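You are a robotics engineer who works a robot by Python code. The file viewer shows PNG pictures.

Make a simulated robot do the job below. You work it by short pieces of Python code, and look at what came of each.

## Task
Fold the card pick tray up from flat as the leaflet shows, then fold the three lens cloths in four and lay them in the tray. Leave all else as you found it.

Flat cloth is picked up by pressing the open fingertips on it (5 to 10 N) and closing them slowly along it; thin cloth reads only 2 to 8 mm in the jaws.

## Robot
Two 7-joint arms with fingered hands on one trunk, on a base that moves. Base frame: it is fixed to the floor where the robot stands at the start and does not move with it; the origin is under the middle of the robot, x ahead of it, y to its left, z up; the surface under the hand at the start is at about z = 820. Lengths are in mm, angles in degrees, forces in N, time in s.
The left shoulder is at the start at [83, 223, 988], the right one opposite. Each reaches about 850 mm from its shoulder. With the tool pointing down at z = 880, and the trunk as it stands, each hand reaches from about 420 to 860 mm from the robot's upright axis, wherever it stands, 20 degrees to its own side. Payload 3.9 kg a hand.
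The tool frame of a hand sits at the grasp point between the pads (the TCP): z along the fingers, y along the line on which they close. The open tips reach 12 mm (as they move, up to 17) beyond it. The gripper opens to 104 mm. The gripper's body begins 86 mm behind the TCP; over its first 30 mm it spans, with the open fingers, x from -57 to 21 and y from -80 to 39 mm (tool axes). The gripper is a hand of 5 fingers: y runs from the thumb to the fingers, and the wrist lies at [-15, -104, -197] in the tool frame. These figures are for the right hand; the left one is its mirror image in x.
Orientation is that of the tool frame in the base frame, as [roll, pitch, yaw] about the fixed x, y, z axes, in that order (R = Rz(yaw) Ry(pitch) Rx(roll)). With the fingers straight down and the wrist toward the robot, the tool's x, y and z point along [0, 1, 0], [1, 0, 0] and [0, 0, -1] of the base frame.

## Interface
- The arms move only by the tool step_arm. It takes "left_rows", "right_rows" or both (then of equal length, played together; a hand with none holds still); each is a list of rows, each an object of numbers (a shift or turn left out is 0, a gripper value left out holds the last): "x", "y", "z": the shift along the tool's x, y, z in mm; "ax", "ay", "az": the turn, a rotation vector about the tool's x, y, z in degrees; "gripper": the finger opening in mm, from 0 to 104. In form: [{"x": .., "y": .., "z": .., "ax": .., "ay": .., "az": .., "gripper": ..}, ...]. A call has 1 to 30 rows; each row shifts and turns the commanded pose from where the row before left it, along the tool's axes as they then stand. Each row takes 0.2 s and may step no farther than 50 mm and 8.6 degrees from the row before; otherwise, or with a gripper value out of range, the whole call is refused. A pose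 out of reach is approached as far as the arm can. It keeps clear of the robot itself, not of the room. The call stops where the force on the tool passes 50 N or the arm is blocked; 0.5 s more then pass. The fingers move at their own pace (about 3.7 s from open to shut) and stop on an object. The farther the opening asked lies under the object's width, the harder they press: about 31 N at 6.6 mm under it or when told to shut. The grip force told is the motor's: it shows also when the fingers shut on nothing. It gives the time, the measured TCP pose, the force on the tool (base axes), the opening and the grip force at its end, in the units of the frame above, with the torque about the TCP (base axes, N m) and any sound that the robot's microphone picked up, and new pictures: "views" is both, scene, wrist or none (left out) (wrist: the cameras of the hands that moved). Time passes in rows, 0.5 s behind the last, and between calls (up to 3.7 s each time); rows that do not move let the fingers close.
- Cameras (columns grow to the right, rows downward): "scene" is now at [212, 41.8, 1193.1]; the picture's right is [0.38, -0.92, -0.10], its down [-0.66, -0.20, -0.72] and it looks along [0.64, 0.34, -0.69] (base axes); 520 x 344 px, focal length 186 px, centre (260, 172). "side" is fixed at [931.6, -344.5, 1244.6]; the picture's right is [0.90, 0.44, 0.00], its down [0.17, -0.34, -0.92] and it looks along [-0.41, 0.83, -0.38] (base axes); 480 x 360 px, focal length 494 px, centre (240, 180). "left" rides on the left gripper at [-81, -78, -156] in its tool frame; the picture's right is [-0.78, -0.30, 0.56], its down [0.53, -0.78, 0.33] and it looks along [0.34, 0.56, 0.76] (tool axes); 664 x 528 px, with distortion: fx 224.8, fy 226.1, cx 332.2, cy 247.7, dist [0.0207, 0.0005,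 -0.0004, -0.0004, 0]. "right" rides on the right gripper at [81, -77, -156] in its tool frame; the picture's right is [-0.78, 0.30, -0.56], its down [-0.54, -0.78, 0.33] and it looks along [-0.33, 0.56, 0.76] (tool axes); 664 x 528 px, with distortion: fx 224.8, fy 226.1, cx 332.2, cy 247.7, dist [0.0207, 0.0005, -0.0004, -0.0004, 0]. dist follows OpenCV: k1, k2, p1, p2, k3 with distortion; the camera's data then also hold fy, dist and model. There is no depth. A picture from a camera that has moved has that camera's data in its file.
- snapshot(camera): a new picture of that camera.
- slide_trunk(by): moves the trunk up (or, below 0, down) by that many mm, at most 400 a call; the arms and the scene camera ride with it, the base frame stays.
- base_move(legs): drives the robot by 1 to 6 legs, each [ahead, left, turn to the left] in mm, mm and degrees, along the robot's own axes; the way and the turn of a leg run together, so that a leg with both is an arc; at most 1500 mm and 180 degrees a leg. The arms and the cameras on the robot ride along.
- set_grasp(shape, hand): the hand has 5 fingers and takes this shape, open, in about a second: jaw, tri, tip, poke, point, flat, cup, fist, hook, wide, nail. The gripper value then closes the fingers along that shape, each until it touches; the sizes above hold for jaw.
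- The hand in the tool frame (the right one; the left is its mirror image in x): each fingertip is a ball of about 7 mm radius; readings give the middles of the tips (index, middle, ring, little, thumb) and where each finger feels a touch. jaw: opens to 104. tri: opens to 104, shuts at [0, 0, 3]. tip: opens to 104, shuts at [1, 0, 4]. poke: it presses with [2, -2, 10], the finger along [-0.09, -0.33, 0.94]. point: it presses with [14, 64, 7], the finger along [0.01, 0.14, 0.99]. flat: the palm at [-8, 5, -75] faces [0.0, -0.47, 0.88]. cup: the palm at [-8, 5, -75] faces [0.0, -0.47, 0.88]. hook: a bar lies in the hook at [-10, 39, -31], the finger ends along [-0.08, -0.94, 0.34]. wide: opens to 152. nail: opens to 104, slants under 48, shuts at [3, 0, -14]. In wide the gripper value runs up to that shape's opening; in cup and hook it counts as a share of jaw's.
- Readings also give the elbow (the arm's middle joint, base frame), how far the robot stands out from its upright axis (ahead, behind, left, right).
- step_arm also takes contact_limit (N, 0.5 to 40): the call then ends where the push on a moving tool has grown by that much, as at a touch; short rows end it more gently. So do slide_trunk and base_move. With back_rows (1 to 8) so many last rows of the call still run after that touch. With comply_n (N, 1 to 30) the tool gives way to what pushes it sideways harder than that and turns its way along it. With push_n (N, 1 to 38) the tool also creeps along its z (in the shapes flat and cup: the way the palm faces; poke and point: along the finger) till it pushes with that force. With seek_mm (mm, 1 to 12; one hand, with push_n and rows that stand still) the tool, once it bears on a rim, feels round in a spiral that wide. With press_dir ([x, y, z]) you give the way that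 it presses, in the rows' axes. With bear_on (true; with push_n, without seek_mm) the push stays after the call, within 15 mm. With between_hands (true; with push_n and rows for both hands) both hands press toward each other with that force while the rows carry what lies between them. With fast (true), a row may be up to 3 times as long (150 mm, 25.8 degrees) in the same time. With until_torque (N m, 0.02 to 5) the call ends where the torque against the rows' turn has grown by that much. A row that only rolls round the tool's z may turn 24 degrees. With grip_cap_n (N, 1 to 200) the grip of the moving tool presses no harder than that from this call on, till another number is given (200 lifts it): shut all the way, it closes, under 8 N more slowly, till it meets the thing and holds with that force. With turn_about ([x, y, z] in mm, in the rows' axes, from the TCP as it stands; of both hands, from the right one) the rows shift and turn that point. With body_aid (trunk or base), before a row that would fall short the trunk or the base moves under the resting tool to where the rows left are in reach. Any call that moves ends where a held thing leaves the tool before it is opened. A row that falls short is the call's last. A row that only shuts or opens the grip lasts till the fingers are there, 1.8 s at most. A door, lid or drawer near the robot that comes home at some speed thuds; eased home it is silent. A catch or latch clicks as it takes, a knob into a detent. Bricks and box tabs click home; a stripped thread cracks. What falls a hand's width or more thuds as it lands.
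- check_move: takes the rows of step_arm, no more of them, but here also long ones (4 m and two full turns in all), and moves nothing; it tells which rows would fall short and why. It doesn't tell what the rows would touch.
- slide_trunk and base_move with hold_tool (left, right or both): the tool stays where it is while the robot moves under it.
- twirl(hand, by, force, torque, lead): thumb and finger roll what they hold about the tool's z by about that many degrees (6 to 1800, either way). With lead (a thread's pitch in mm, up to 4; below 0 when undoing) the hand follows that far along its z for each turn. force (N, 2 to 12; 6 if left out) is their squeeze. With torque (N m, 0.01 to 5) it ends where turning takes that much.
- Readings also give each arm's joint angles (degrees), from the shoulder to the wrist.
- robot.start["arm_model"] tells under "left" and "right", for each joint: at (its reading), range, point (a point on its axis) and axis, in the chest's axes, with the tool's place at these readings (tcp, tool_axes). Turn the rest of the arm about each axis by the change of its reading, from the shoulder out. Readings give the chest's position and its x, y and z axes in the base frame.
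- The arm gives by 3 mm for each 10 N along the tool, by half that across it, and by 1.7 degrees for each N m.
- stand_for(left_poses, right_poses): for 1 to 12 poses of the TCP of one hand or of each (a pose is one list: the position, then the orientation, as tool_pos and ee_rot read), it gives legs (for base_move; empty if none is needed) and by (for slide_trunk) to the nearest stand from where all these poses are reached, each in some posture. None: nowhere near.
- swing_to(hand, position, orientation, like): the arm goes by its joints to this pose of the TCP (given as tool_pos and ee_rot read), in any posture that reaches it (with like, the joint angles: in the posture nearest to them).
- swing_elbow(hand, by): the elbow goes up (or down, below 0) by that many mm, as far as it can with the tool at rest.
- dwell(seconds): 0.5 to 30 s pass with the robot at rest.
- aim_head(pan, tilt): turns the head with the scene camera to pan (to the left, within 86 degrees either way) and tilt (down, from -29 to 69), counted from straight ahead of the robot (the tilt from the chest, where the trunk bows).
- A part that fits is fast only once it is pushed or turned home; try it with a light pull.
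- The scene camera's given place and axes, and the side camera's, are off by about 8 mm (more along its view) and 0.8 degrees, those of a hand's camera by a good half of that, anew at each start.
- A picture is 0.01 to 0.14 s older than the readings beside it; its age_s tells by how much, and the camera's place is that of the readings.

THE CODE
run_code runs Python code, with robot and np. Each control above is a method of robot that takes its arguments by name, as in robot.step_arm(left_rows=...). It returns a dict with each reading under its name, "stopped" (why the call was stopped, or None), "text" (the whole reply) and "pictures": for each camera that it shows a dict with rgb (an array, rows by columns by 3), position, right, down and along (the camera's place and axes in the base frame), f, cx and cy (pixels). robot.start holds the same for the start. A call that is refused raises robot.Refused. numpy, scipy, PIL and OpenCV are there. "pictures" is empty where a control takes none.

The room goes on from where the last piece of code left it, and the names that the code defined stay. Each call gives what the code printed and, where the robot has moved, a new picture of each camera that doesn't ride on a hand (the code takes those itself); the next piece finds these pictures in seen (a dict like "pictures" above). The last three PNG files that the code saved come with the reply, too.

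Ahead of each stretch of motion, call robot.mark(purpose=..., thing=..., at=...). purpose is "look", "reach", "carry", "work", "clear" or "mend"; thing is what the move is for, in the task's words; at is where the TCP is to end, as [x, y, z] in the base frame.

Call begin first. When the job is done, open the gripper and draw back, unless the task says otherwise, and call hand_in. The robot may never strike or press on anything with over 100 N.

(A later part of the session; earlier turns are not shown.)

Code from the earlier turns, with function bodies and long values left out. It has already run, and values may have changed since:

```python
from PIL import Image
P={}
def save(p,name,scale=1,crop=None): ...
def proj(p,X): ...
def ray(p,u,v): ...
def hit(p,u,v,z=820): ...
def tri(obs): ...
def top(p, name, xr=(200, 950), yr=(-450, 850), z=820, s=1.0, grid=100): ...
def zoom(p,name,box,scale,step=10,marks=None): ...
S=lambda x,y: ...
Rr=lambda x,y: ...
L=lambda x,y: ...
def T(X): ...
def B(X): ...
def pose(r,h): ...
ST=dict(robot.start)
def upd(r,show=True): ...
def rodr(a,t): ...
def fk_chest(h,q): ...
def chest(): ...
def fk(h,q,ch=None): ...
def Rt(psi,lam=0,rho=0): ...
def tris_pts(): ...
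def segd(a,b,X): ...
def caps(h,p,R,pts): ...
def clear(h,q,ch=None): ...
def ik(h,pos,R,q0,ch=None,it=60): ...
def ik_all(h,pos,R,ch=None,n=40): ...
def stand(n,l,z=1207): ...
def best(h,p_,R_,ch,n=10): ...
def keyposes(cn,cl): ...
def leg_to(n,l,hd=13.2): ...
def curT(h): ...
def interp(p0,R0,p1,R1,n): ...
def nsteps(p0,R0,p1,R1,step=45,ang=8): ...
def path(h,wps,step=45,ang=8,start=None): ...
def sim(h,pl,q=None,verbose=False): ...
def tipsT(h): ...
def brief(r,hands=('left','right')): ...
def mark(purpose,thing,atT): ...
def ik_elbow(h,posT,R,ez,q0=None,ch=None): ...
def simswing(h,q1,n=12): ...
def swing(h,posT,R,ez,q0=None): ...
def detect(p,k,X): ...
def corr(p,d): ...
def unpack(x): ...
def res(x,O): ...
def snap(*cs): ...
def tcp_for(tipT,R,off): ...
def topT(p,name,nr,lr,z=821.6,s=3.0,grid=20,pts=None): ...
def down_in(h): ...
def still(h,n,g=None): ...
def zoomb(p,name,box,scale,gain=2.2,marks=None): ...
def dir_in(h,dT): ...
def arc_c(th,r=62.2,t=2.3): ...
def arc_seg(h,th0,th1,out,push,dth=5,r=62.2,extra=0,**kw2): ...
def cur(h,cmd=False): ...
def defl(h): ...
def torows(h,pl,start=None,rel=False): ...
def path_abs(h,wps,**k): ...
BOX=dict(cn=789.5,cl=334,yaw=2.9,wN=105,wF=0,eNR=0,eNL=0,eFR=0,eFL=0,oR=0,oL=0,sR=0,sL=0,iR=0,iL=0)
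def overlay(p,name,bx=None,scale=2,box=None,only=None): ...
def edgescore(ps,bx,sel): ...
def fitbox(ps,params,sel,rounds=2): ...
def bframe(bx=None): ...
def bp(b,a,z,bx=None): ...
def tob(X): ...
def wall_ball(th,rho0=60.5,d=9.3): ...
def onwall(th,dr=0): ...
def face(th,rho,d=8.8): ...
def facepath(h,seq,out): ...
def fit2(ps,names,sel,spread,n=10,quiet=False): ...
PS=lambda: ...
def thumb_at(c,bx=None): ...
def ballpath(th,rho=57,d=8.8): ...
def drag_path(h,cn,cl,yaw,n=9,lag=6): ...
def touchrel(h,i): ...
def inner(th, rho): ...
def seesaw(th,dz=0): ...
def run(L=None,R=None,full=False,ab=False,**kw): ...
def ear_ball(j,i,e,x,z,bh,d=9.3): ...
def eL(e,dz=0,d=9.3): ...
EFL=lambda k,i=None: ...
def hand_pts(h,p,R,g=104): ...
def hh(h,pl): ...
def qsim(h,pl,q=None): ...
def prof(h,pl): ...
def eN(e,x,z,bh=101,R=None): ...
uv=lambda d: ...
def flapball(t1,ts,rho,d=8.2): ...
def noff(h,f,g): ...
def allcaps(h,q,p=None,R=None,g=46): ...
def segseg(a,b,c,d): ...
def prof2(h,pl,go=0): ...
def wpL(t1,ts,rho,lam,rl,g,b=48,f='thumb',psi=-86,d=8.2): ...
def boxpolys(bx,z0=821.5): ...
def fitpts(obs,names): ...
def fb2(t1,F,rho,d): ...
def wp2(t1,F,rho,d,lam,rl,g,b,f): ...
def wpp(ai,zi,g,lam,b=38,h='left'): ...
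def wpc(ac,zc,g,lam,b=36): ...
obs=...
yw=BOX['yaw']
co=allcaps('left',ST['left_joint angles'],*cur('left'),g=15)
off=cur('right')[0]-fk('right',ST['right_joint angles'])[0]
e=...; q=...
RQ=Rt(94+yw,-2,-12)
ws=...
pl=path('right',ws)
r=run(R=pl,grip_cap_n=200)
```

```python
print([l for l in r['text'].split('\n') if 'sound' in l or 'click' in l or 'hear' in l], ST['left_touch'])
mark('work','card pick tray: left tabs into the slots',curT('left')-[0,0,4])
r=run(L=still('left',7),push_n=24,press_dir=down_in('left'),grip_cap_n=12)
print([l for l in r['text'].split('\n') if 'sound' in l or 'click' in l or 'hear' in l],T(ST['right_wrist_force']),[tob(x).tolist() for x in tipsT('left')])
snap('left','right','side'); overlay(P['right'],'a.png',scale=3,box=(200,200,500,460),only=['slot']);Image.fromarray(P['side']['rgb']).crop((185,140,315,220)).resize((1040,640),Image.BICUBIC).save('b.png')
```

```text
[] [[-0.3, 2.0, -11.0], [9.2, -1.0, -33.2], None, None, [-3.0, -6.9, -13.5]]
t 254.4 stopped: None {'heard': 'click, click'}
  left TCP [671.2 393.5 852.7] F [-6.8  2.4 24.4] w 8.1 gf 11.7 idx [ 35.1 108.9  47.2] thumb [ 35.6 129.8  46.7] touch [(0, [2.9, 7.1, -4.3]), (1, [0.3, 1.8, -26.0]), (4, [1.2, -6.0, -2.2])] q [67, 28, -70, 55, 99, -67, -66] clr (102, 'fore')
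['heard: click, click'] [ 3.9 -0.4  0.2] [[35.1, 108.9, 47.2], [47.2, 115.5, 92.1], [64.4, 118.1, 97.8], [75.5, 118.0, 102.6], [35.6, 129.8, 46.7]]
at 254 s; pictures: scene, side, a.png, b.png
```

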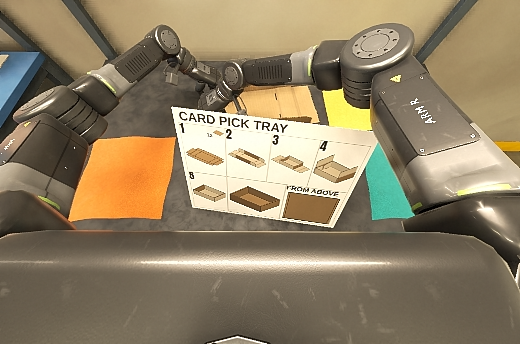

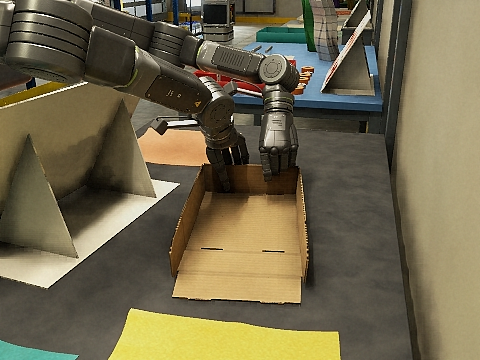

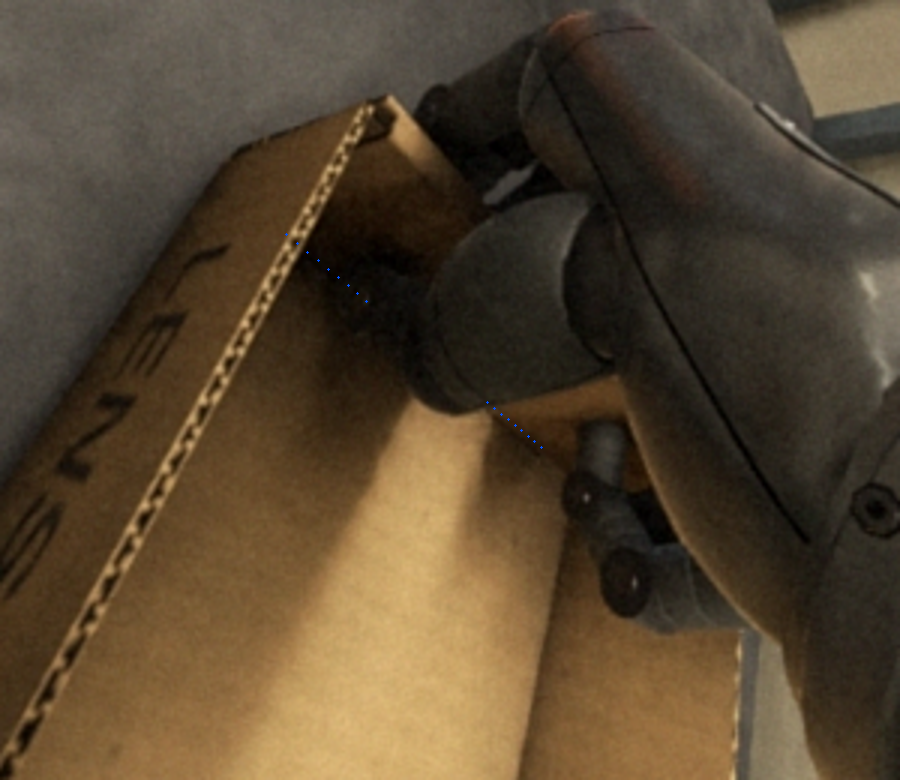

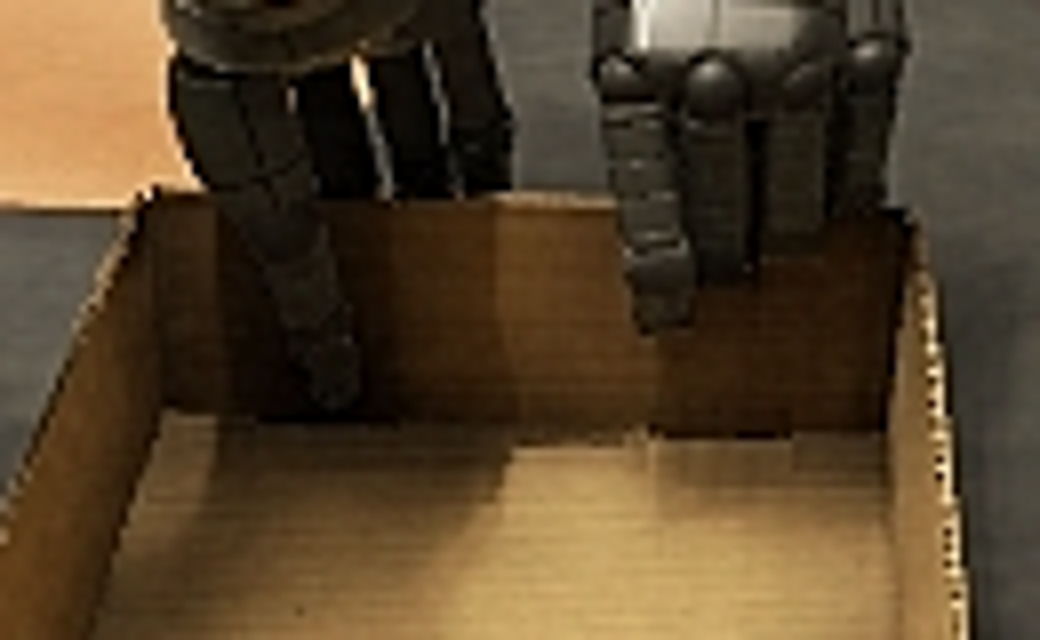

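```python
fit2([P['right'],P['side']],['cn','cl','yaw'],{'iR':[0,1,2],'slotR1':[0],'slotR-1':[0],'oR':[0,2],'wN':[1],'wF':[1]},[5,5,2],n=20)
yw=BOX['yaw']; THJ=np.array([0,-59.5,2.0]); p0=curT('right'); R0=cur('right')[1]
def eR(j,e,x,z,R,bh=99): return (tcp_for(ear_ball(j,-1,e,x,z,bh),R,THJ),R,104)
for psi,lam,rho in((80,25,-10),(65,25,-5),(65,25,-15),(50,25,0),(80,25,-20)):
    RF=Rt(psi+yw,lam,rho); RNn=Rt(85+yw,25,0)
    ws=[(p0+[0,0,62],R0,50),(bp(-30,30,95),Rt(90+yw,8,-12),104),(tcp_for(bp(90,-190,85),RF,THJ),RF),(tcp_for(bp(122,-185,75),RF,THJ),RF),(tcp_for(bp(122,-182,36),RF,THJ),RF)]+[eR(1,e,56,34,RF) for e in(0,30,60,90,120,145)]
    print(psi,lam,rho,end=' '); prof2('right',path('right',ws),go=10)
```

```text
{'cn': 652.01, 'cl': 270.34, 'yaw': 8.27} 6852
80 25 -10 50u[18 palm-cam] 49c[-2 palm-cam] 62c[11 fing-wrist] 59u[16 fing-palm] 59u[30 fing-palm] 50u[25 idx-palm] 42u[40 idx-palm] 31u 14u 3u!11 1u!37 -15u!41 -17u!30 -20u!11 -10u 1u -9u -23u[28 idx-palm] [73, 9, -88, 31, 148, -53, -100]
65 25 -5 50u[18 palm-cam] 49c[-2 palm-cam] 62c[11 fing-wrist] 59u[16 fing-palm] 59u[30 fing-palm] 53u[22 idx-palm] 47u[38 idx-palm] 38u 24u 3u!1 0u!23 -17u!30 -19u!20 -21u 9u 16u 5u -13u [73, 14, -90, 41, 147, -39, -86]
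65 25 -15 50u[18 palm-cam] 49c[-2 palm-cam] 62c[11 fing-wrist] 59u[16 fing-palm] 59u[30 fing-palm] 57u[21 idx-palm] 55u[38 idx-palm] 51u 44u 33u -3u!1 -21u!8 -24u 13u 35u 38u 25u 6u[41 idx-palm] [73, 19, -93, 56, 141, -22, -84]
50 25 0 50u[18 palm-cam] 49c[-2 palm-cam] 62c[11 fing-wrist] 59u[16 fing-palm] 59u[30 fing-palm] 56u[19 idx-palm] 53u[30 idx-palm] 49u 43u 34u 19u -2u!14 -19u!21 -21u!11 -4u 24u 30u 19u 0u [75, 16, -95, 49, 146, -25, -71]
80 25 -20 50u[18 palm-cam] 49c[-2 palm-cam] 62c[11 fing-wrist] 59u[16 fing-palm] 59u[30 fing-palm] 54u[25 idx-palm] 50u[39 idx-palm] 44u 34u 17u -4u!11 -21u!18 -23u!9 -3u 24u 29u 16u[45 idx-palm] -5u[26 idx-palm] [70, 18, -87, 50, 144, -36, -101]
at 254 s; pictures: none, as the robot has not moved
```

```python
BOX0=dict(BOX); Xp=(tipsT('left')[0]+tipsT('left')[4])/2; dy=-10
C0=bframe()[0]; C1=Xp+rodr([0,0,1],np.radians(dy))@(C0-Xp); 
pre=[(p0+[0,0,30]-bframe()[2]*2,R0,40),(p0+[0,0,60]-bframe()[2]*4,Rt(94+yw,10,-12),44),(bp(-45,50,92),Rt(90+yw,8,-12),70)]
BOX.update(cn=C1[0],cl=C1[1],yaw=yw+dy); print(C1); y2=BOX['yaw']
for psi,lam,rho in((65,25,-15),(50,25,-5),(40,25,0),(50,25,-15),(30,25,5)):
    RF=Rt(psi+y2,lam,rho); RNn=Rt(85+y2,25,-5)
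    ws=pre+[(tcp_for(bp(70,-170,88),RF,THJ),RF),(tcp_for(bp(122,-182,75),RF,THJ),RF),(tcp_for(bp(122,-180,36),RF,THJ),RF)]+[eR(1,e,56,34,RF) for e in(0,30,60,90,120,145,110,70)]
    ws+=[(tcp_for(bp(0,-190,60),RF,THJ),RF),(tcp_for(bp(-122,-185,75),RNn,THJ),RNn),(tcp_for(bp(-122,-180,36),RNn,THJ),RNn)]+[eR(-1,e,56,34,RNn) for e in(0,45,90,145)]
    print(psi,lam,rho,end=' '); prof2('right',path('right',ws),go=10)
BOX.update(BOX0)
```

```text
[630.56622195 274.85649535 821.5       ]
65 25 -15 49u[20 palm-cam] 43u[15 palm-cam] 34u[14 palm-cam] 46u[21 fing-palm] 60u[32 fing-palm] 70u[38 idx-palm] 80u 83f 87f 93f 84u 62u 43u 53u 74u 71f 64f 60f 51u[43 idx-palm] 61f 68f 73f 72f 62c 43c 24c 8c 27c 38c 66c 64f 53f 43f [72, 35, -96, 88, 133, -23, -72]
50 25 -5 49u[20 palm-cam] 43u[15 palm-cam] 34u[14 palm-cam] 46u[21 fing-palm] 60u[32 fing-palm] 68u[37 idx-palm] 76u[38 idx-palm] 83f 87f 91f 96f 101f 89u 66u 44u 54u 76u 76f 72f 71f 63u 71f 75f 78f 76f 67c 50c 34c 20c 8c 27c 38c 66c 63f 52f 43f [71, 35, -94, 88, 129, -24, -70]
40 25 0 49u[20 palm-cam] 43u[15 palm-cam] 34u[14 palm-cam] 46u[21 fing-palm] 60u[32 fing-palm] 68u[37 idx-palm] 76u[36 idx-palm] 84f 87f 91f 96f 101f 106f 97u 73u 50u 60u 82u 80f 76f 77f 73u 76f 78f 79f 76f 71c 54c 40c 28c 17c 8c 27c 38c 66c 63f 52f 42f [69, 35, -91, 88, 125, -26, -67]
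50 25 -15 49u[20 palm-cam] 43u[15 palm-cam] 34u[14 palm-cam] 46u[21 fing-palm] 60u[32 fing-palm] 72u[37 idx-palm] 80c[38 idx-palm] 87c 94f 99f 103f 105f 109f 94u 68u 79u 86f 79f 75f 77f 81f 76f 77f 71f 60f 57c 45c 35c 24c 15c 8c 27c 38c 66c 75c 66c 63c [101, 19, -145, 88, 61, 28, 27]
30 25 5 49u[20 palm-cam] 43u[15 palm-cam] 34u[14 palm-cam] 46u[21 fing-palm] 60u[32 fing-palm] 68u[37 idx-palm] 76u[35 idx-palm] 84f[44 idx-palm] 87f 90f 95f 100f 104f 109f 106u 83u 57u 67u 86f 82f 78f 79f 79u 78f 79f 78f 73f 69f 59c 45c 34c 23c 15c 8c 27c 38c 66c 62f 51f 41f [67, 35, -89, 88, 123, -27, -66]
at 254 s; pictures: none, as the robot has not moved
```

```python
dy=-8; C,Bv,Av=bframe()
pR=path('right',[(p0,R0,22,2),(p0+[0,0,28]-Av*2,R0,34,2),(p0+[0,0,58]-Av*5,Rt(94+yw,10,-12),44),(bp(-45,50,90),Rt(90+yw,8,-12),60),(bp(-30,-10,100),Rt(80+yw,12,-10),104,3)])
pl0,Rl0=curT('left'),cur('left')[1]; rot=rodr([0,0,1],np.radians(dy)); pl1=pl0+[0,0,9]
pL=path('left',[(pl0+[0,0,4],Rl0,0,2),(pl1,Rl0,0,3),(pl1,Rl0,0,1),(Xp+rot@(pl1-Xp),rot@Rl0,0,4),(None,None,0,1)])
prof2('right',pR,go=10); prof('left',pL); print(len(pR),len(pL))
mark('clear','card pick tray: left end wall',bp(-30,-10,100))
r=run(L=pL,R=pR,grip_cap_n=200)
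r=run(L=still('left',4),push_n=14,press_dir=down_in('left'),bear_on=True)
C1=Xp+rot@(C-Xp); BOX.update(cn=C1[0],cl=C1[1],yaw=yw+dy,wN=87,wF=87)
snap('left','right','side')
fit2([P['left'],P['right'],P['side']],['cn','cl','yaw'],{'iR':[0,1,2],'slotR1':[0],'slotR-1':[0],'oR':[0,2],'wN':[1],'wF':[1]},[12,8,5],n=40)
fit2([P['left'],P['right'],P['side']],['wN','wF'],{'wN':[1],'wF':[1],'eNR':[1,2,3],'eFR':[1,2,3]},[4,4])
overlay(P['right'],'a.png',scale=1.5); overlay(P['left'],'b.png',scale=1.5)
```

```text
30u[22 palm-palm] 30u[22 palm-palm] 40u[21 palm-palm] 48u[20 palm-palm] 42u[17 palm-cam] 33u[16 palm-cam] 45u[21 fing-palm] 59u[32 fing-palm] 65u[36 fing-palm] 71u[39 idx-palm] 78u[43 idx-palm] [90, 25, -109, 80, 131, -29, -63]
102f 103f 103f 103f 104f 104f 102f 100f 99f 96f 96f [69, 25, -70, 50, 101, -73, -75]
11 11
t 257.6 stopped: None {}
  left TCP [671.4 393.3 853.8] F [ 0.7 -0.5  9. ] w 5.7 gf 31.2 idx [ 31.7 111.2  46.8] thumb [ 33.3 131.2  48.3] touch [(0, [-3.4, 5.1, -5.4]), (1, [0.2, 1.7, -25.3]), (4, [4.0, -4.8, -5.0])] q [68, 25, -70, 50, 101, -73, -75] clr (96, 'fore')
  right TCP [623.5 256.7 921.4] F [ 0.1 -0.  -0.1] w 103.5 gf 0.0 idx [-25.6  50.2 107.6] thumb [-39.6 -67.1  86.2] touch [] q [89, 25, -108, 80, 130, -30, -63] clr (76, 'upper')
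t 258.5 stopped: None {'left_still pressing with': 14}
  left TCP [671.5 393.1 853.6] F [-0.6  0.9 14.2] w 6.0 gf 30.7 idx [ 31.7 111.1  46.6] thumb [ 33.3 131.1  48.1] touch [(0, [-3.4, 4.8, -5.3]), (1, [-0.1, 2.3, -24.9]), (4, [3.8, -5.0, -5.5])] q [68, 25, -69, 49, 101, -73, -75] clr (95, 'fore')
{'cn': 654.45, 'cl': 267.84, 'yaw': 9.14} 11911
{'wN': 87.24, 'wF': 87.84} 8958
at 259 s; pictures: scene, side, a.png, b.png
```

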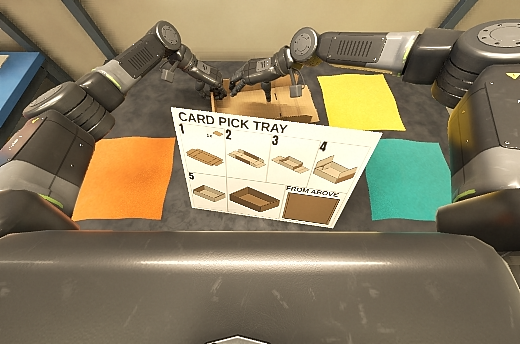

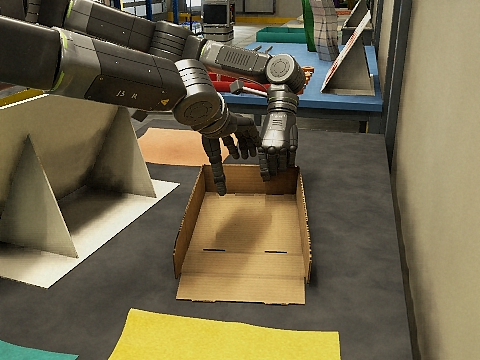

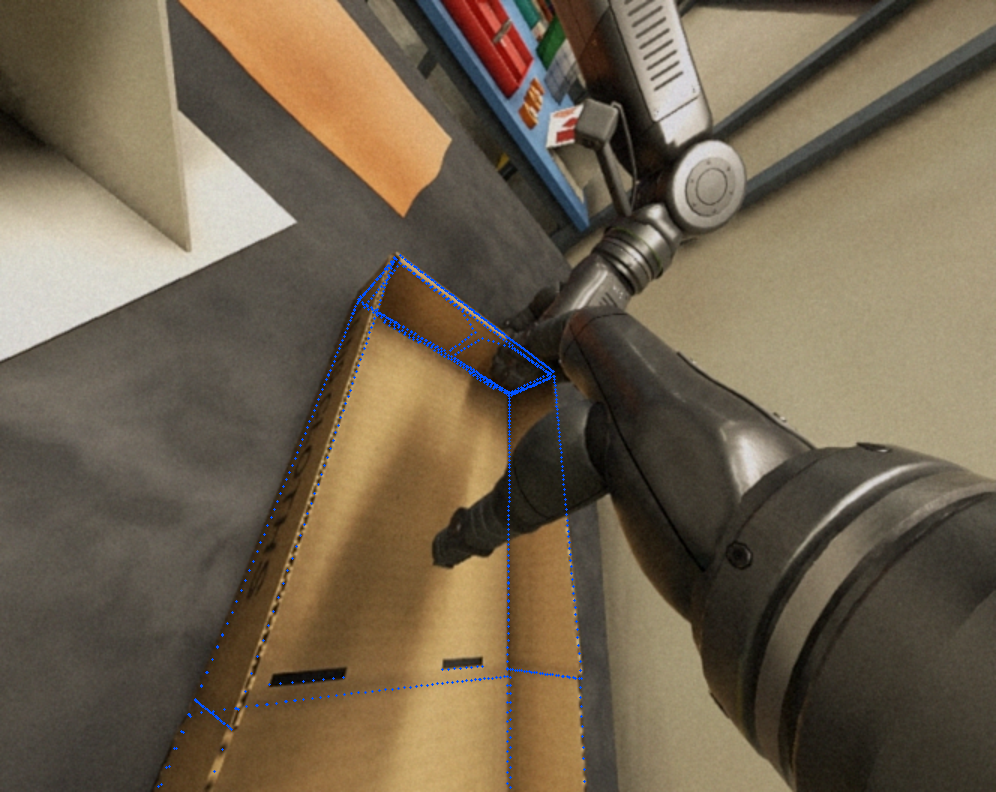

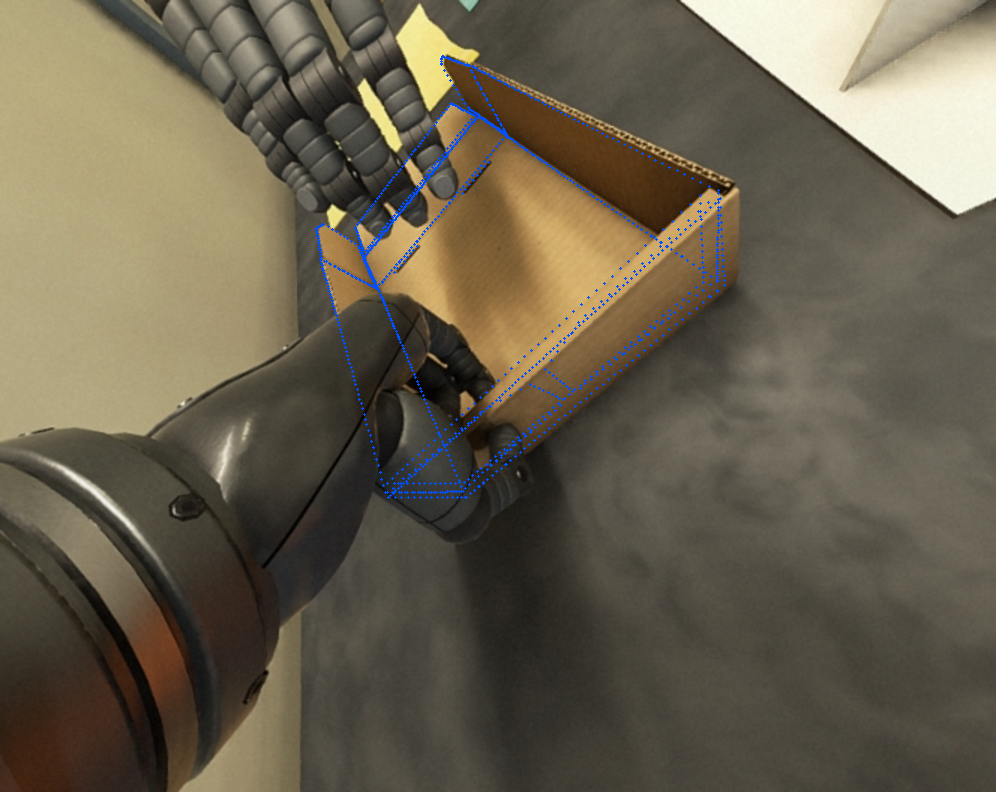

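```python
BOX.update(cn=652.8,cl=269.5,yaw=9.0); y2=BOX['yaw']
for psi,lam,rho in((30,25,-5),(20,25,0),(30,25,-15),(40,25,-20),(10,25,5),(20,28,-10)):
    RF=Rt(psi+y2,lam,rho); RNn=Rt(80+y2,25,5)
    ws=[(tcp_for(bp(70,-170,88),RF,THJ),RF),(tcp_for(bp(116,-178,76),RF,THJ),RF),(tcp_for(bp(116,-176,38),RF,THJ),RF)]+[eR(1,e,56,34,RF) for e in(0,30,60,90,120,145,110,70)]
    ws+=[(tcp_for(bp(0,-190,60),Rt(55+y2,25,0),THJ),Rt(55+y2,25,0)),(tcp_for(bp(-118,-185,75),RNn,THJ),RNn),(tcp_for(bp(-118,-180,36),RNn,THJ),RNn)]+[eR(-1,e,56,34,RNn) for e in(0,45,90,145)]
    print(psi,lam,rho,end=' '); prof2('right',path('right',ws),go=10)
```

```text
30 25 -5 81u[38 idx-palm] 84u 87u 89u 90u 91u 91u 65u 33u 2u 9u 45u 67u 75u 72u 64u 74u 72u 70u 72u 75u 78u 91u 101f 103f 93c 98f 95f 64u 32u 31u 29u [66, 26, -80, 64, 134, -55, -78]
20 25 0 81u[38 idx-palm] 86u 89u 93u 96u 99u 101u 101u 78u 47u 13u 21u 57u 77u 82u 79u 73u 80u 78u 78u 76u 77u 78u 79u 92u 102f 104f 93c 99f 96f 65u 33u 32u 29u [67, 26, -81, 64, 135, -54, -79]
30 25 -15 84u[37 idx-palm] 91f 98f 106f 114f 115u 110u 94u 74u 46u 51u 73u 83u 86u!1 82u!9 76u!12 84u!6 85u 93u 94f 104u 107u 106u 117u 123c 106c 93c 107c 107f 87u 69u 73u 76u [96, 14, -145, 64, 33, 51, 60]
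40 25 -20 84u[38 idx-palm] 91f 96f 103u 108u 107u 89u 57u 19u 32u 68u 81u 83u 79u 74u 81u 82u 88f 73u 75u 75u 88u 98f 101f 93c 97f 94f 62u 29u 29u 26u [63, 25, -74, 64, 128, -57, -76]
10 25 5 82u[38 idx-palm] 87u 91f 95f 101f 105u 108u 109u 107u 88u 62u 30u 36u 66u 81u 86u!1 81u!9 73u!12 83u!7 84u 89u 89u 76u 75u 75u 73u 86u 97f 100f 93c 96f 93f 61u 28u 28u 26u [62, 25, -72, 64, 126, -58, -75]
20 28 -10 85u[38 idx-palm] 90f 96f 104f 111f 114f 115f 110u!7 96u!2 77u 48u 52u 72u 83u!3 84u!11 79u!18 72u!22 81u!16 84u!6 90f 94f 98f 106f 108u 106u 117u 123c 106c 93c 107c 107f 87u 69u 73u 76u [96, 14, -145, 64, 33, 51, 60]
at 259 s; pictures: none, as the robot has not moved
```

```python
for (psi,lam,rho),(p2,l2,r2) in (((35,25,-18),(72,25,-8)),((38,23,-22),(72,22,-8)),((33,22,-15),(75,22,-10)),((42,22,-25),(75,22,-10))):
    RF=Rt(psi+y2,lam,rho); RF2=Rt(psi+8+y2,lam,rho+8); RNn=Rt(p2+y2,l2,r2)
    ws=[(tcp_for(bp(70,-170,88),RF,THJ),RF),(tcp_for(bp(114,-178,78),RF,THJ),RF),(tcp_for(bp(114,-176,42),RF,THJ),RF)]+[eR(1,e,56,z,RF) for e,z in((0,42),(30,38),(60,35))]+[eR(1,e,56,34,RF2) for e in(90,120,145,110,70)]
    ws+=[(tcp_for(bp(0,-190,60),Rt(58+y2,25,-8),THJ),Rt(58+y2,25,-8)),(tcp_for(bp(-116,-185,75),RNn,THJ),RNn),(tcp_for(bp(-116,-180,38),RNn,THJ),RNn)]+[eR(-1,e,56,35,RNn) for e in(0,45,90,145)]
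    pl=path('right',ws); print(psi,lam,rho,end=' '); prof2('right',pl,go=10)
    print('   lowest finger z',min(tob(x)[2] for p,R,g in pl for x in hand_pts('right',p,R)[:4]))
```

```text
35 25 -18 84u[37 idx-palm] 91f 96f 103f 111f 114u 109u 95u 76u 50u 56u 75u 84u 83u 79u 74u 64u 76u 78u 99u 115f 113f 86c 55c 74c 79c 98f 94f 88f 83f [100, 20, -144, 83, 60, 28, 28]
   lowest finger z 82.2
38 23 -22 86u[37 idx-palm] 94f 102f 112f 116u 110u 97u 80u 55u 60u 76u 84u 85u 82u 78u 70u 80u 81u 100u 115f 114f 84c 53c 72c 77c 98f 96f 91f 86f [101, 18, -145, 83, 58, 25, 31]
   lowest finger z 77.7
33 22 -15 84u[37 idx-palm] 90u 96u 103u 109u 113u 109u 94u 65u 35u 47u 75u 85u 84u 80u 75u 67u 77u 78u 92u 105u 115f 114f 85c 54c 73c 77c 97f 95f 90f 85c [101, 18, -145, 83, 57, 26, 29]
   lowest finger z 76.8
42 22 -25 85u[37 idx-palm] 93f 102f 111f 116u 110u 97u 80u 55u 60u 76u 84u 85u 82u 78u 70u 80u 81u 101u 115f 114f 85c 54c 73c 77c 97f 95f 91f 85c [101, 18, -145, 83, 57, 26, 29]
   lowest finger z 75.9
at 259 s; pictures: none, as the robot has not moved
```

```python
RF=Rt(38+y2,23,-21); RF2=Rt(46+y2,23,-14)
ws=[(tcp_for(bp(70,-170,88),RF,THJ),RF),(tcp_for(bp(124,-180,78),RF,THJ),RF),(tcp_for(bp(126,-178,44),RF,THJ),RF,None,2)]
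pl=path('right',ws); prof2('right',pl,go=10)
mark('reach','card pick tray: far-right ear',ws[-1][0]); r=run(R=pl)
ws=[(tcp_for(bp(113,-177,43),RF,THJ),RF)]+[eR(1,e,57,z,RF) for e,z in((0,42),(15,40),(30,38),(45,37),(60,36))]+[eR(1,e,56,35,RF2) for e in(75,90)]
pl=path('right',ws); prof2('right',pl,go=10)
mark('work','card pick tray: far-right ear',ws[-1][0]); r=run(R=pl)
snap('left','right','side'); BOX['eFR']=90
fit2([P['left'],P['right'],P['side']],['cn','cl','yaw'],{'iR':[0,1,2],'slotR1':[0],'slotR-1':[0],'oR':[0,2],'wN':[1],'wF':[1]},[8,5,4],n=30)
fit2([P['left'],P['right'],P['side']],['eFR'],{'eFR':[0,1,2,3,4]},[15])
overlay(P['right'],'a.png',scale=1.5); overlay(P['side'],'b.png',scale=2)
```

```text
85u[37 idx-palm] 93f 101f 111f 115u 110u 93u 64u 49u 26u [83, 14, -118, 44, 97, -1, -13]
t 261.4 stopped: None {'left_still pressing with': 14}
  right TCP [841.1 153.1 889.6] F [ 0.  -0.3  0.2] w 103.5 gf 0.0 idx [ 210.5 -106.    86.2] thumb [ 124.6 -178.3   43.5] touch [] q [84, 13, -120, 44, 130, 0, -43] clr (28, 'upper')
46u 50u 64u 73u 80u 83u 81u 63u 70u [91, 21, -129, 70, 116, 7, -24]
t 263.7 stopped: None {'left_still pressing with': 14}
  right TCP [746.  193.9 881.7] F [ 0.8 -0.7  0.5] w 98.3 gf 0.1 idx [116.2 -44.7  78.6] thumb [  42.  -128.1   35.8] touch [(4, [-8.4, 8.8, 20.4])] q [88, 23, -122, 70, 132, 4, -46] clr (64, 'upper')
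{'cn': 647.94, 'cl': 272.56, 'yaw': 7.03} 10650
{'eFR': 90.17} 1962
at 264 s; pictures: scene, side, a.png, b.png
```

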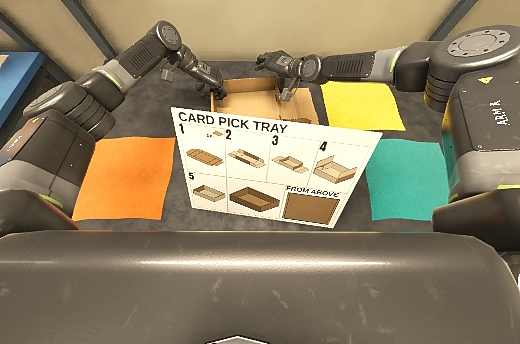

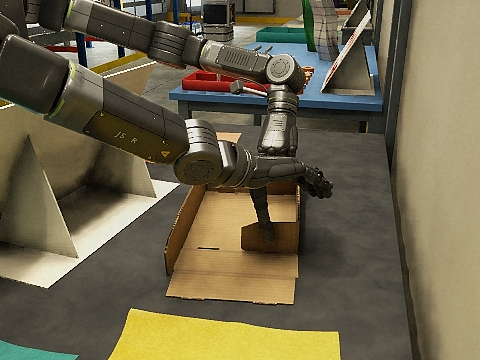

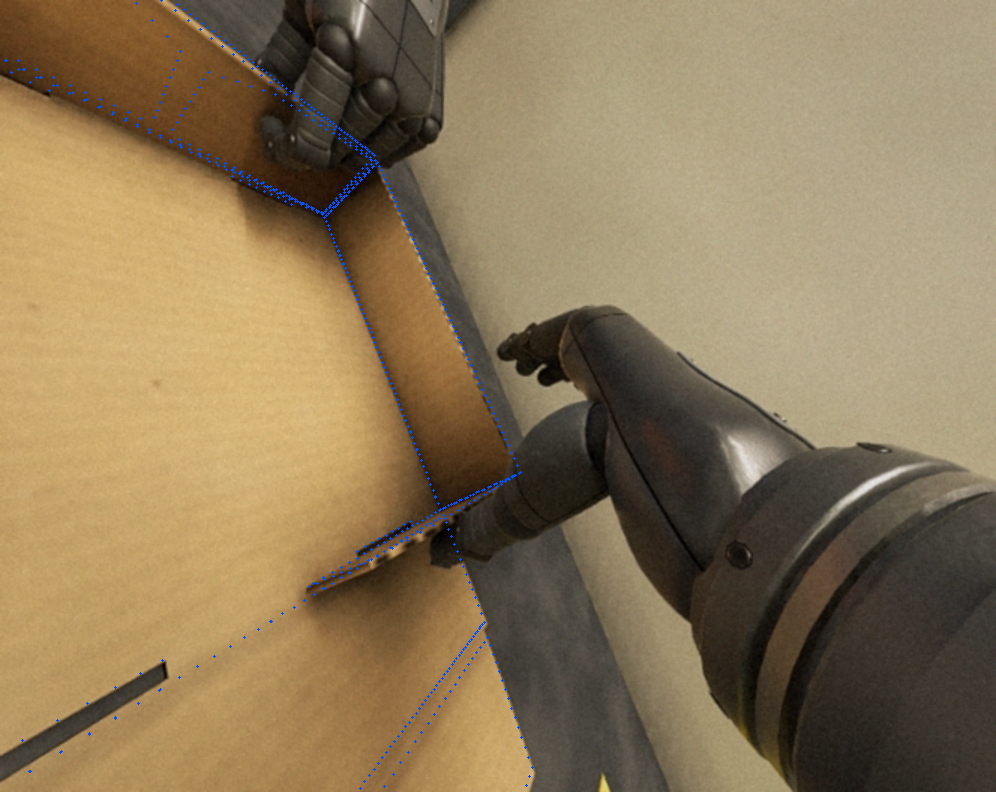

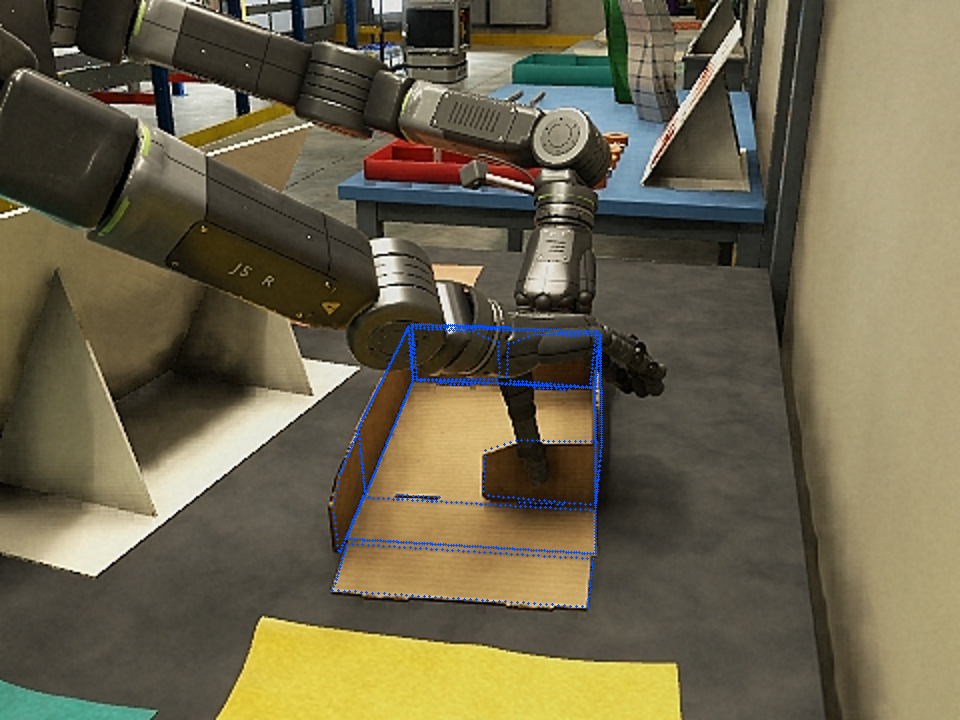

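```python
ws=[eR(1,e,x,34,RF2,98) for e,x in((104,56),(118,56),(130,56),(141,56),(149,56))]
pl=path('right',ws); prof2('right',pl,go=10)
mark('work','card pick tray: far-right ear',ws[-1][0]); r=run(R=pl)
snap('left','right','side'); BOX['eFR']=140
FL={'iR':[0,1,2],'slotR1':[0],'slotR-1':[0],'oR':[0,2],'wN':[1],'wF':[1]}
fit2([P['left'],P['right'],P['side']],['cn','cl','yaw'],FL,[8,5,4],n=30)
fit2([P['left'],P['right'],P['side']],['eFR'],{'eFR':[0,1,2,3,4]},[15])
overlay(P['right'],'a.png',scale=1.5)
```

```text
70u 68u 64u 59u 54u [91, 13, -129, 66, 139, 8, -43]
t 265.3 stopped: None {'left_still pressing with': 14}
  right TCP [748.4 248.6 880.5] F [-0.  -0.9  0.5] w 94.6 gf 0.1 idx [131.4   9.6  77.4] thumb [ 62.5 -73.   35.7] touch [(4, [6.0, 3.9, -0.6])] q [91, 13, -129, 66, 139, 8, -43] clr (55, 'upper')
{'cn': 648.37, 'cl': 268.59, 'yaw': 7.05} 11029
{'eFR': 152.09} 2207
at 265 s; pictures: scene, side, a.png
```

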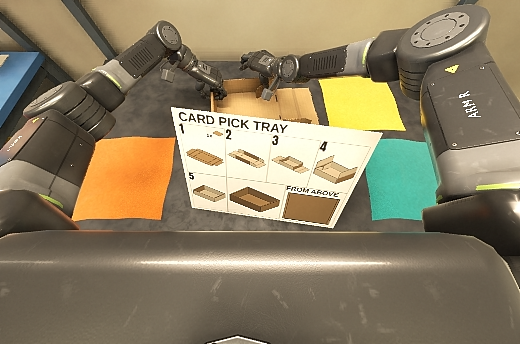

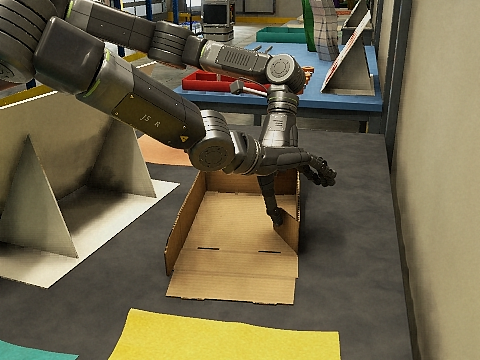

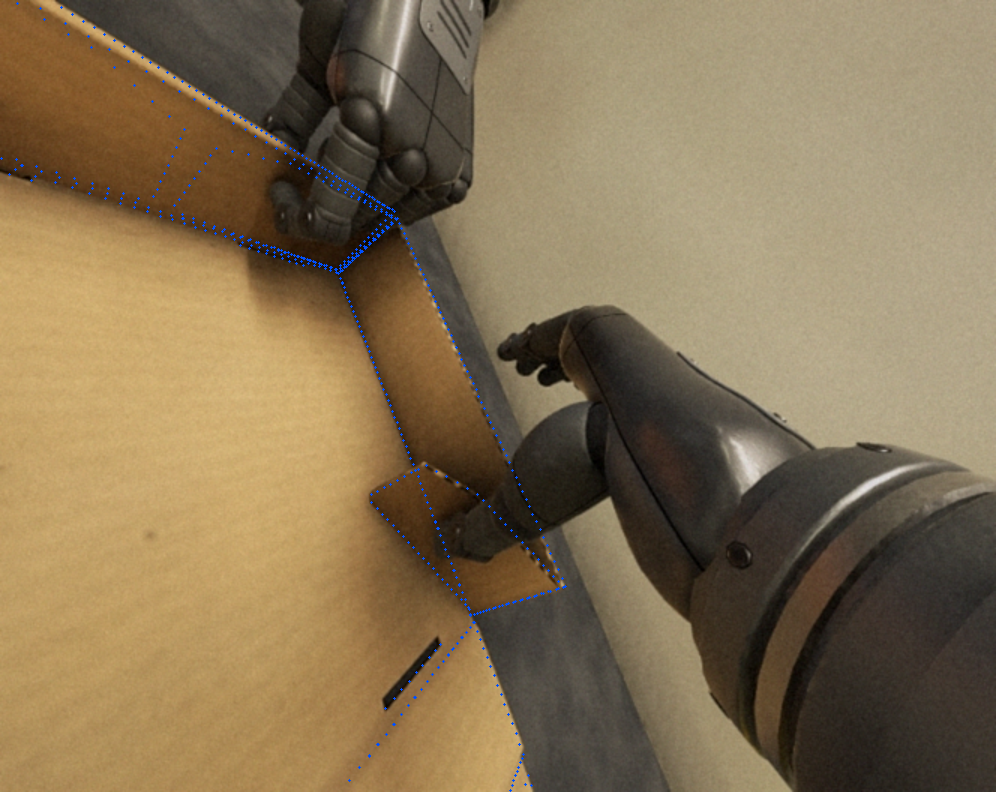

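```python
y2=BOX['yaw']; BOX['cl']=269.5
RNn=Rt(72+y2,24,-6); Rmid=Rt(56+y2,25,-10)
ws=[eR(1,e,57,35,RF2,98) for e in(125,100,76)]+[(tcp_for(bp(0,-170,55),Rmid,THJ),Rmid),(tcp_for(bp(-65,-180,78),RNn,THJ),RNn),(tcp_for(bp(-116,-180,74),RNn,THJ),RNn),(tcp_for(bp(-117,-178,40),RNn,THJ),RNn,None,2)]
pl=path('right',ws); q=prof2('right',pl,go=10)
ws2=[eR(-1,e,57,36,RNn,98) for e in(0,15,30,45,60,75,90,105,120,133,145,150)]
prof2('right',path('right',ws+ws2),go=10)
rows=torows('right',pl); print(robot.check_move(right_rows=rows)['text'])
```

```text
67u 73u 71u 77f 83f 87f 90f 88c 67c 46c 54c 62c [64, 53, -85, 96, 129, -30, -74]
67u 73u 71u 77f 83f 87f 90f 88c 67c 46c 54c 62c 72c 83c 86f 85f 81f 76f 70f 64f 58f 54f 50f 49f [70, 34, -92, 85, 124, -23, -64]
every row is in reach
right fingertips at the last pose, as now bent (base frame): [[512.0, 312.0, 907.0], [529.0, 312.0, 908.0], [545.0, 311.0, 912.0], [559.0, 301.0, 931.0], [522.0, 207.0, 861.0]]
at 267 s; pictures: scene, side
```

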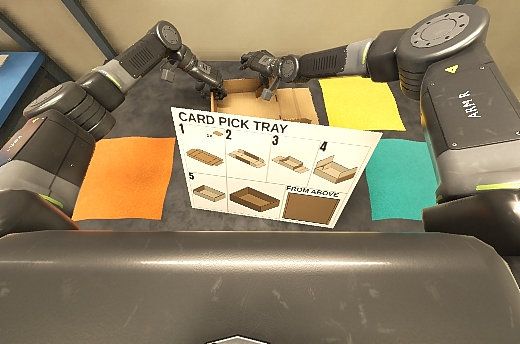

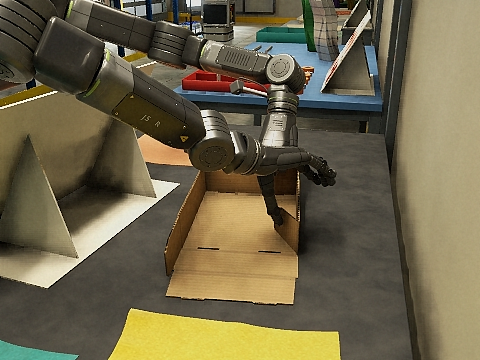

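```python
mark('reach','card pick tray: near-right ear',ws[-1][0]); r=run(R=pl)
ws2=[eR(-1,e,60,36,RNn,98) for e in(0,15,30,45,60,75,90)]
mark('work','card pick tray: near-right ear',ws2[-1][0]); r=run(R=path('right',ws2))
snap('left','right','side'); BOX.update(eFR=85,eNR=88)
fit2([P['left'],P['right'],P['side']],['cn','cl','yaw'],FL,[8,5,4],n=30)
fit2([P['left'],P['right'],P['side']],['eFR','eNR'],{'eFR':[0,1,2,3,4],'eNR':[0,1,2,3,4]},[10,12])
overlay(P['right'],'a.png',scale=1.5); overlay(P['side'],'b.png',scale=2)
```

```text
t 270.9 stopped: None {'left_still pressing with': 14}
  right TCP [565.  131.7 885.8] F [-0.1 -0.4  0.5] w 103.5 gf 0.2 idx [-87.6 -71.2  84.8] thumb [-116.4 -176.9   38.4] touch [] q [62, 52, -83, 96, 128, -30, -74] clr (64, 'cam')
t 272.7 stopped: None {'left_still pressing with': 14}
  right TCP [635.8 189.7 884.5] F [-0.1 -1.   0. ] w 98.5 gf 0.0 idx [-10.1 -22.3  83.5] thumb [ -38.8 -130.2   37.3] touch [(4, [0.1, 7.6, -0.8])] q [66, 37, -83, 78, 128, -34, -74] clr (69, 'fore')
{'cn': 646.2, 'cl': 270.76, 'yaw': 7.52} 11354
{'eFR': 82.54, 'eNR': 86.11} 3790
at 273 s; pictures: scene, side, a.png, b.png
```

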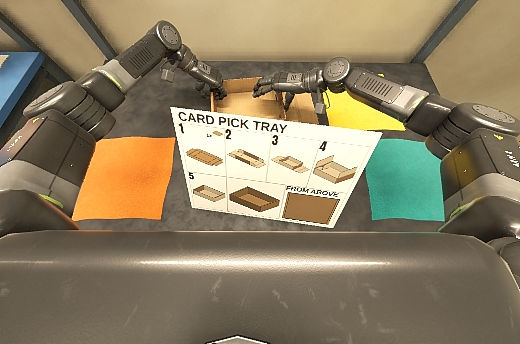

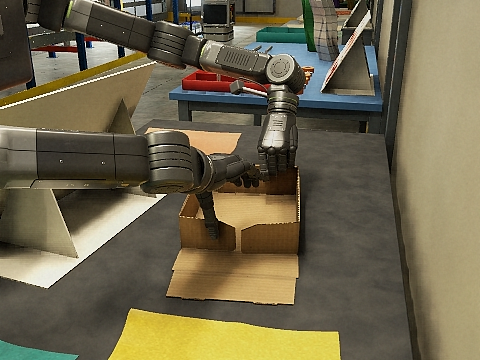

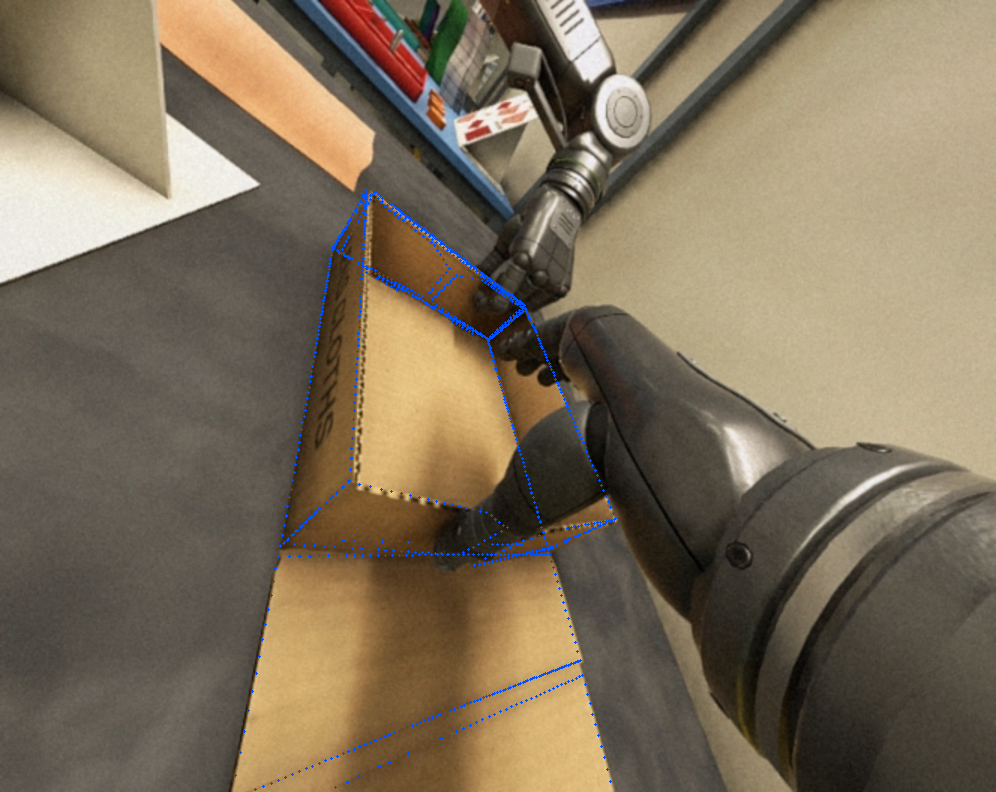

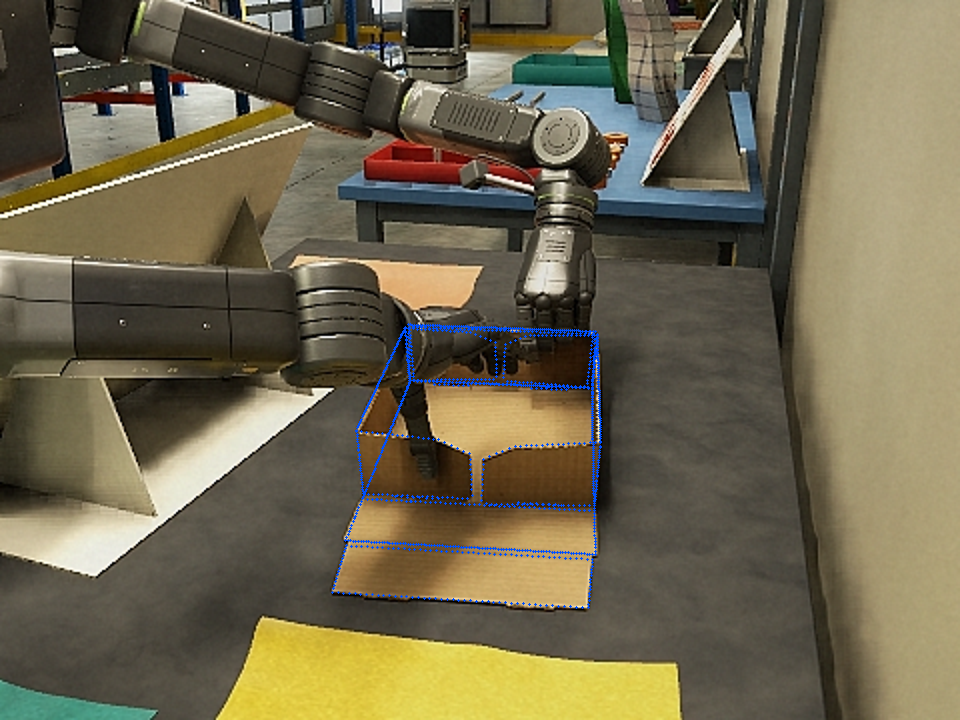

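```python
y2=BOX['yaw']
ws=[eR(-1,e,58,35,RNn,97) for e in(104,118,130,141,150)]
mark('work','card pick tray: near-right ear',ws[-1][0]); r=run(R=path('right',ws))
snap('left','right','side'); BOX.update(eNR=148)
fit2([P['left'],P['right'],P['side']],['cn','cl','yaw'],FL,[8,5,4],n=30)
fit2([P['left'],P['right'],P['side']],['eNR'],{'eNR':[0,1,2,3,4]},[12])
overlay(P['right'],'a.png',scale=1.5)
def joff(f,g): return np.array([0,-(g/2+7.8),3.0]) if f=='thumb' else np.array([6,g/2+7,3.8])
y2=BOX['yaw']
for psi,lam,rho,bb in((88,42,-15,0),(88,40,-22,-10),(80,40,-15,-20)):
    RU=Rt(psi+y2-4,lam,rho)
    ws=[eR(-1,e,58,36,RNn,97) for e in(122,96,74)]+[(tcp_for(bp(-30,-200,50),RNn,THJ),RNn,104),(tcp_for(bp(bb-20,-285,40),RU,joff('thumb',60)),RU,60),(tcp_for(bp(bb-20,-280,12),RU,joff('thumb',46)),RU,46)]
    prof2('right',path('right',ws),go=10)
```

```text
t 274.3 stopped: None {'left_still pressing with': 14}
  right TCP [606.2 242.1 882.2] F [ 0.9 -0.7 -0.1] w 99.6 gf 0.0 idx [-30.9  32.1  81.2] thumb [-60.7 -74.2  35.3] touch [(4, [-9.7, 2.5, 22.3])] q [70, 34, -91, 85, 123, -24, -64] clr (48, 'fore')
{'cn': 646.35, 'cl': 268.26, 'yaw': 7.4} 10265
{'eNR': 153.69} 1649
57f 67f 76f 88f 100f 107u 105u 88u 66u [56, 32, -62, 28, 151, -83, -122]
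57f 67f 76f 88f 100f 116u 123u 124u 113u [49, 41, -59, 49, 152, -69, -124]
57f 67f 76f 88f 100f 118u 129u 134u 125u [48, 44, -59, 54, 153, -63, -117]
at 274 s; pictures: scene, side, a.png
```

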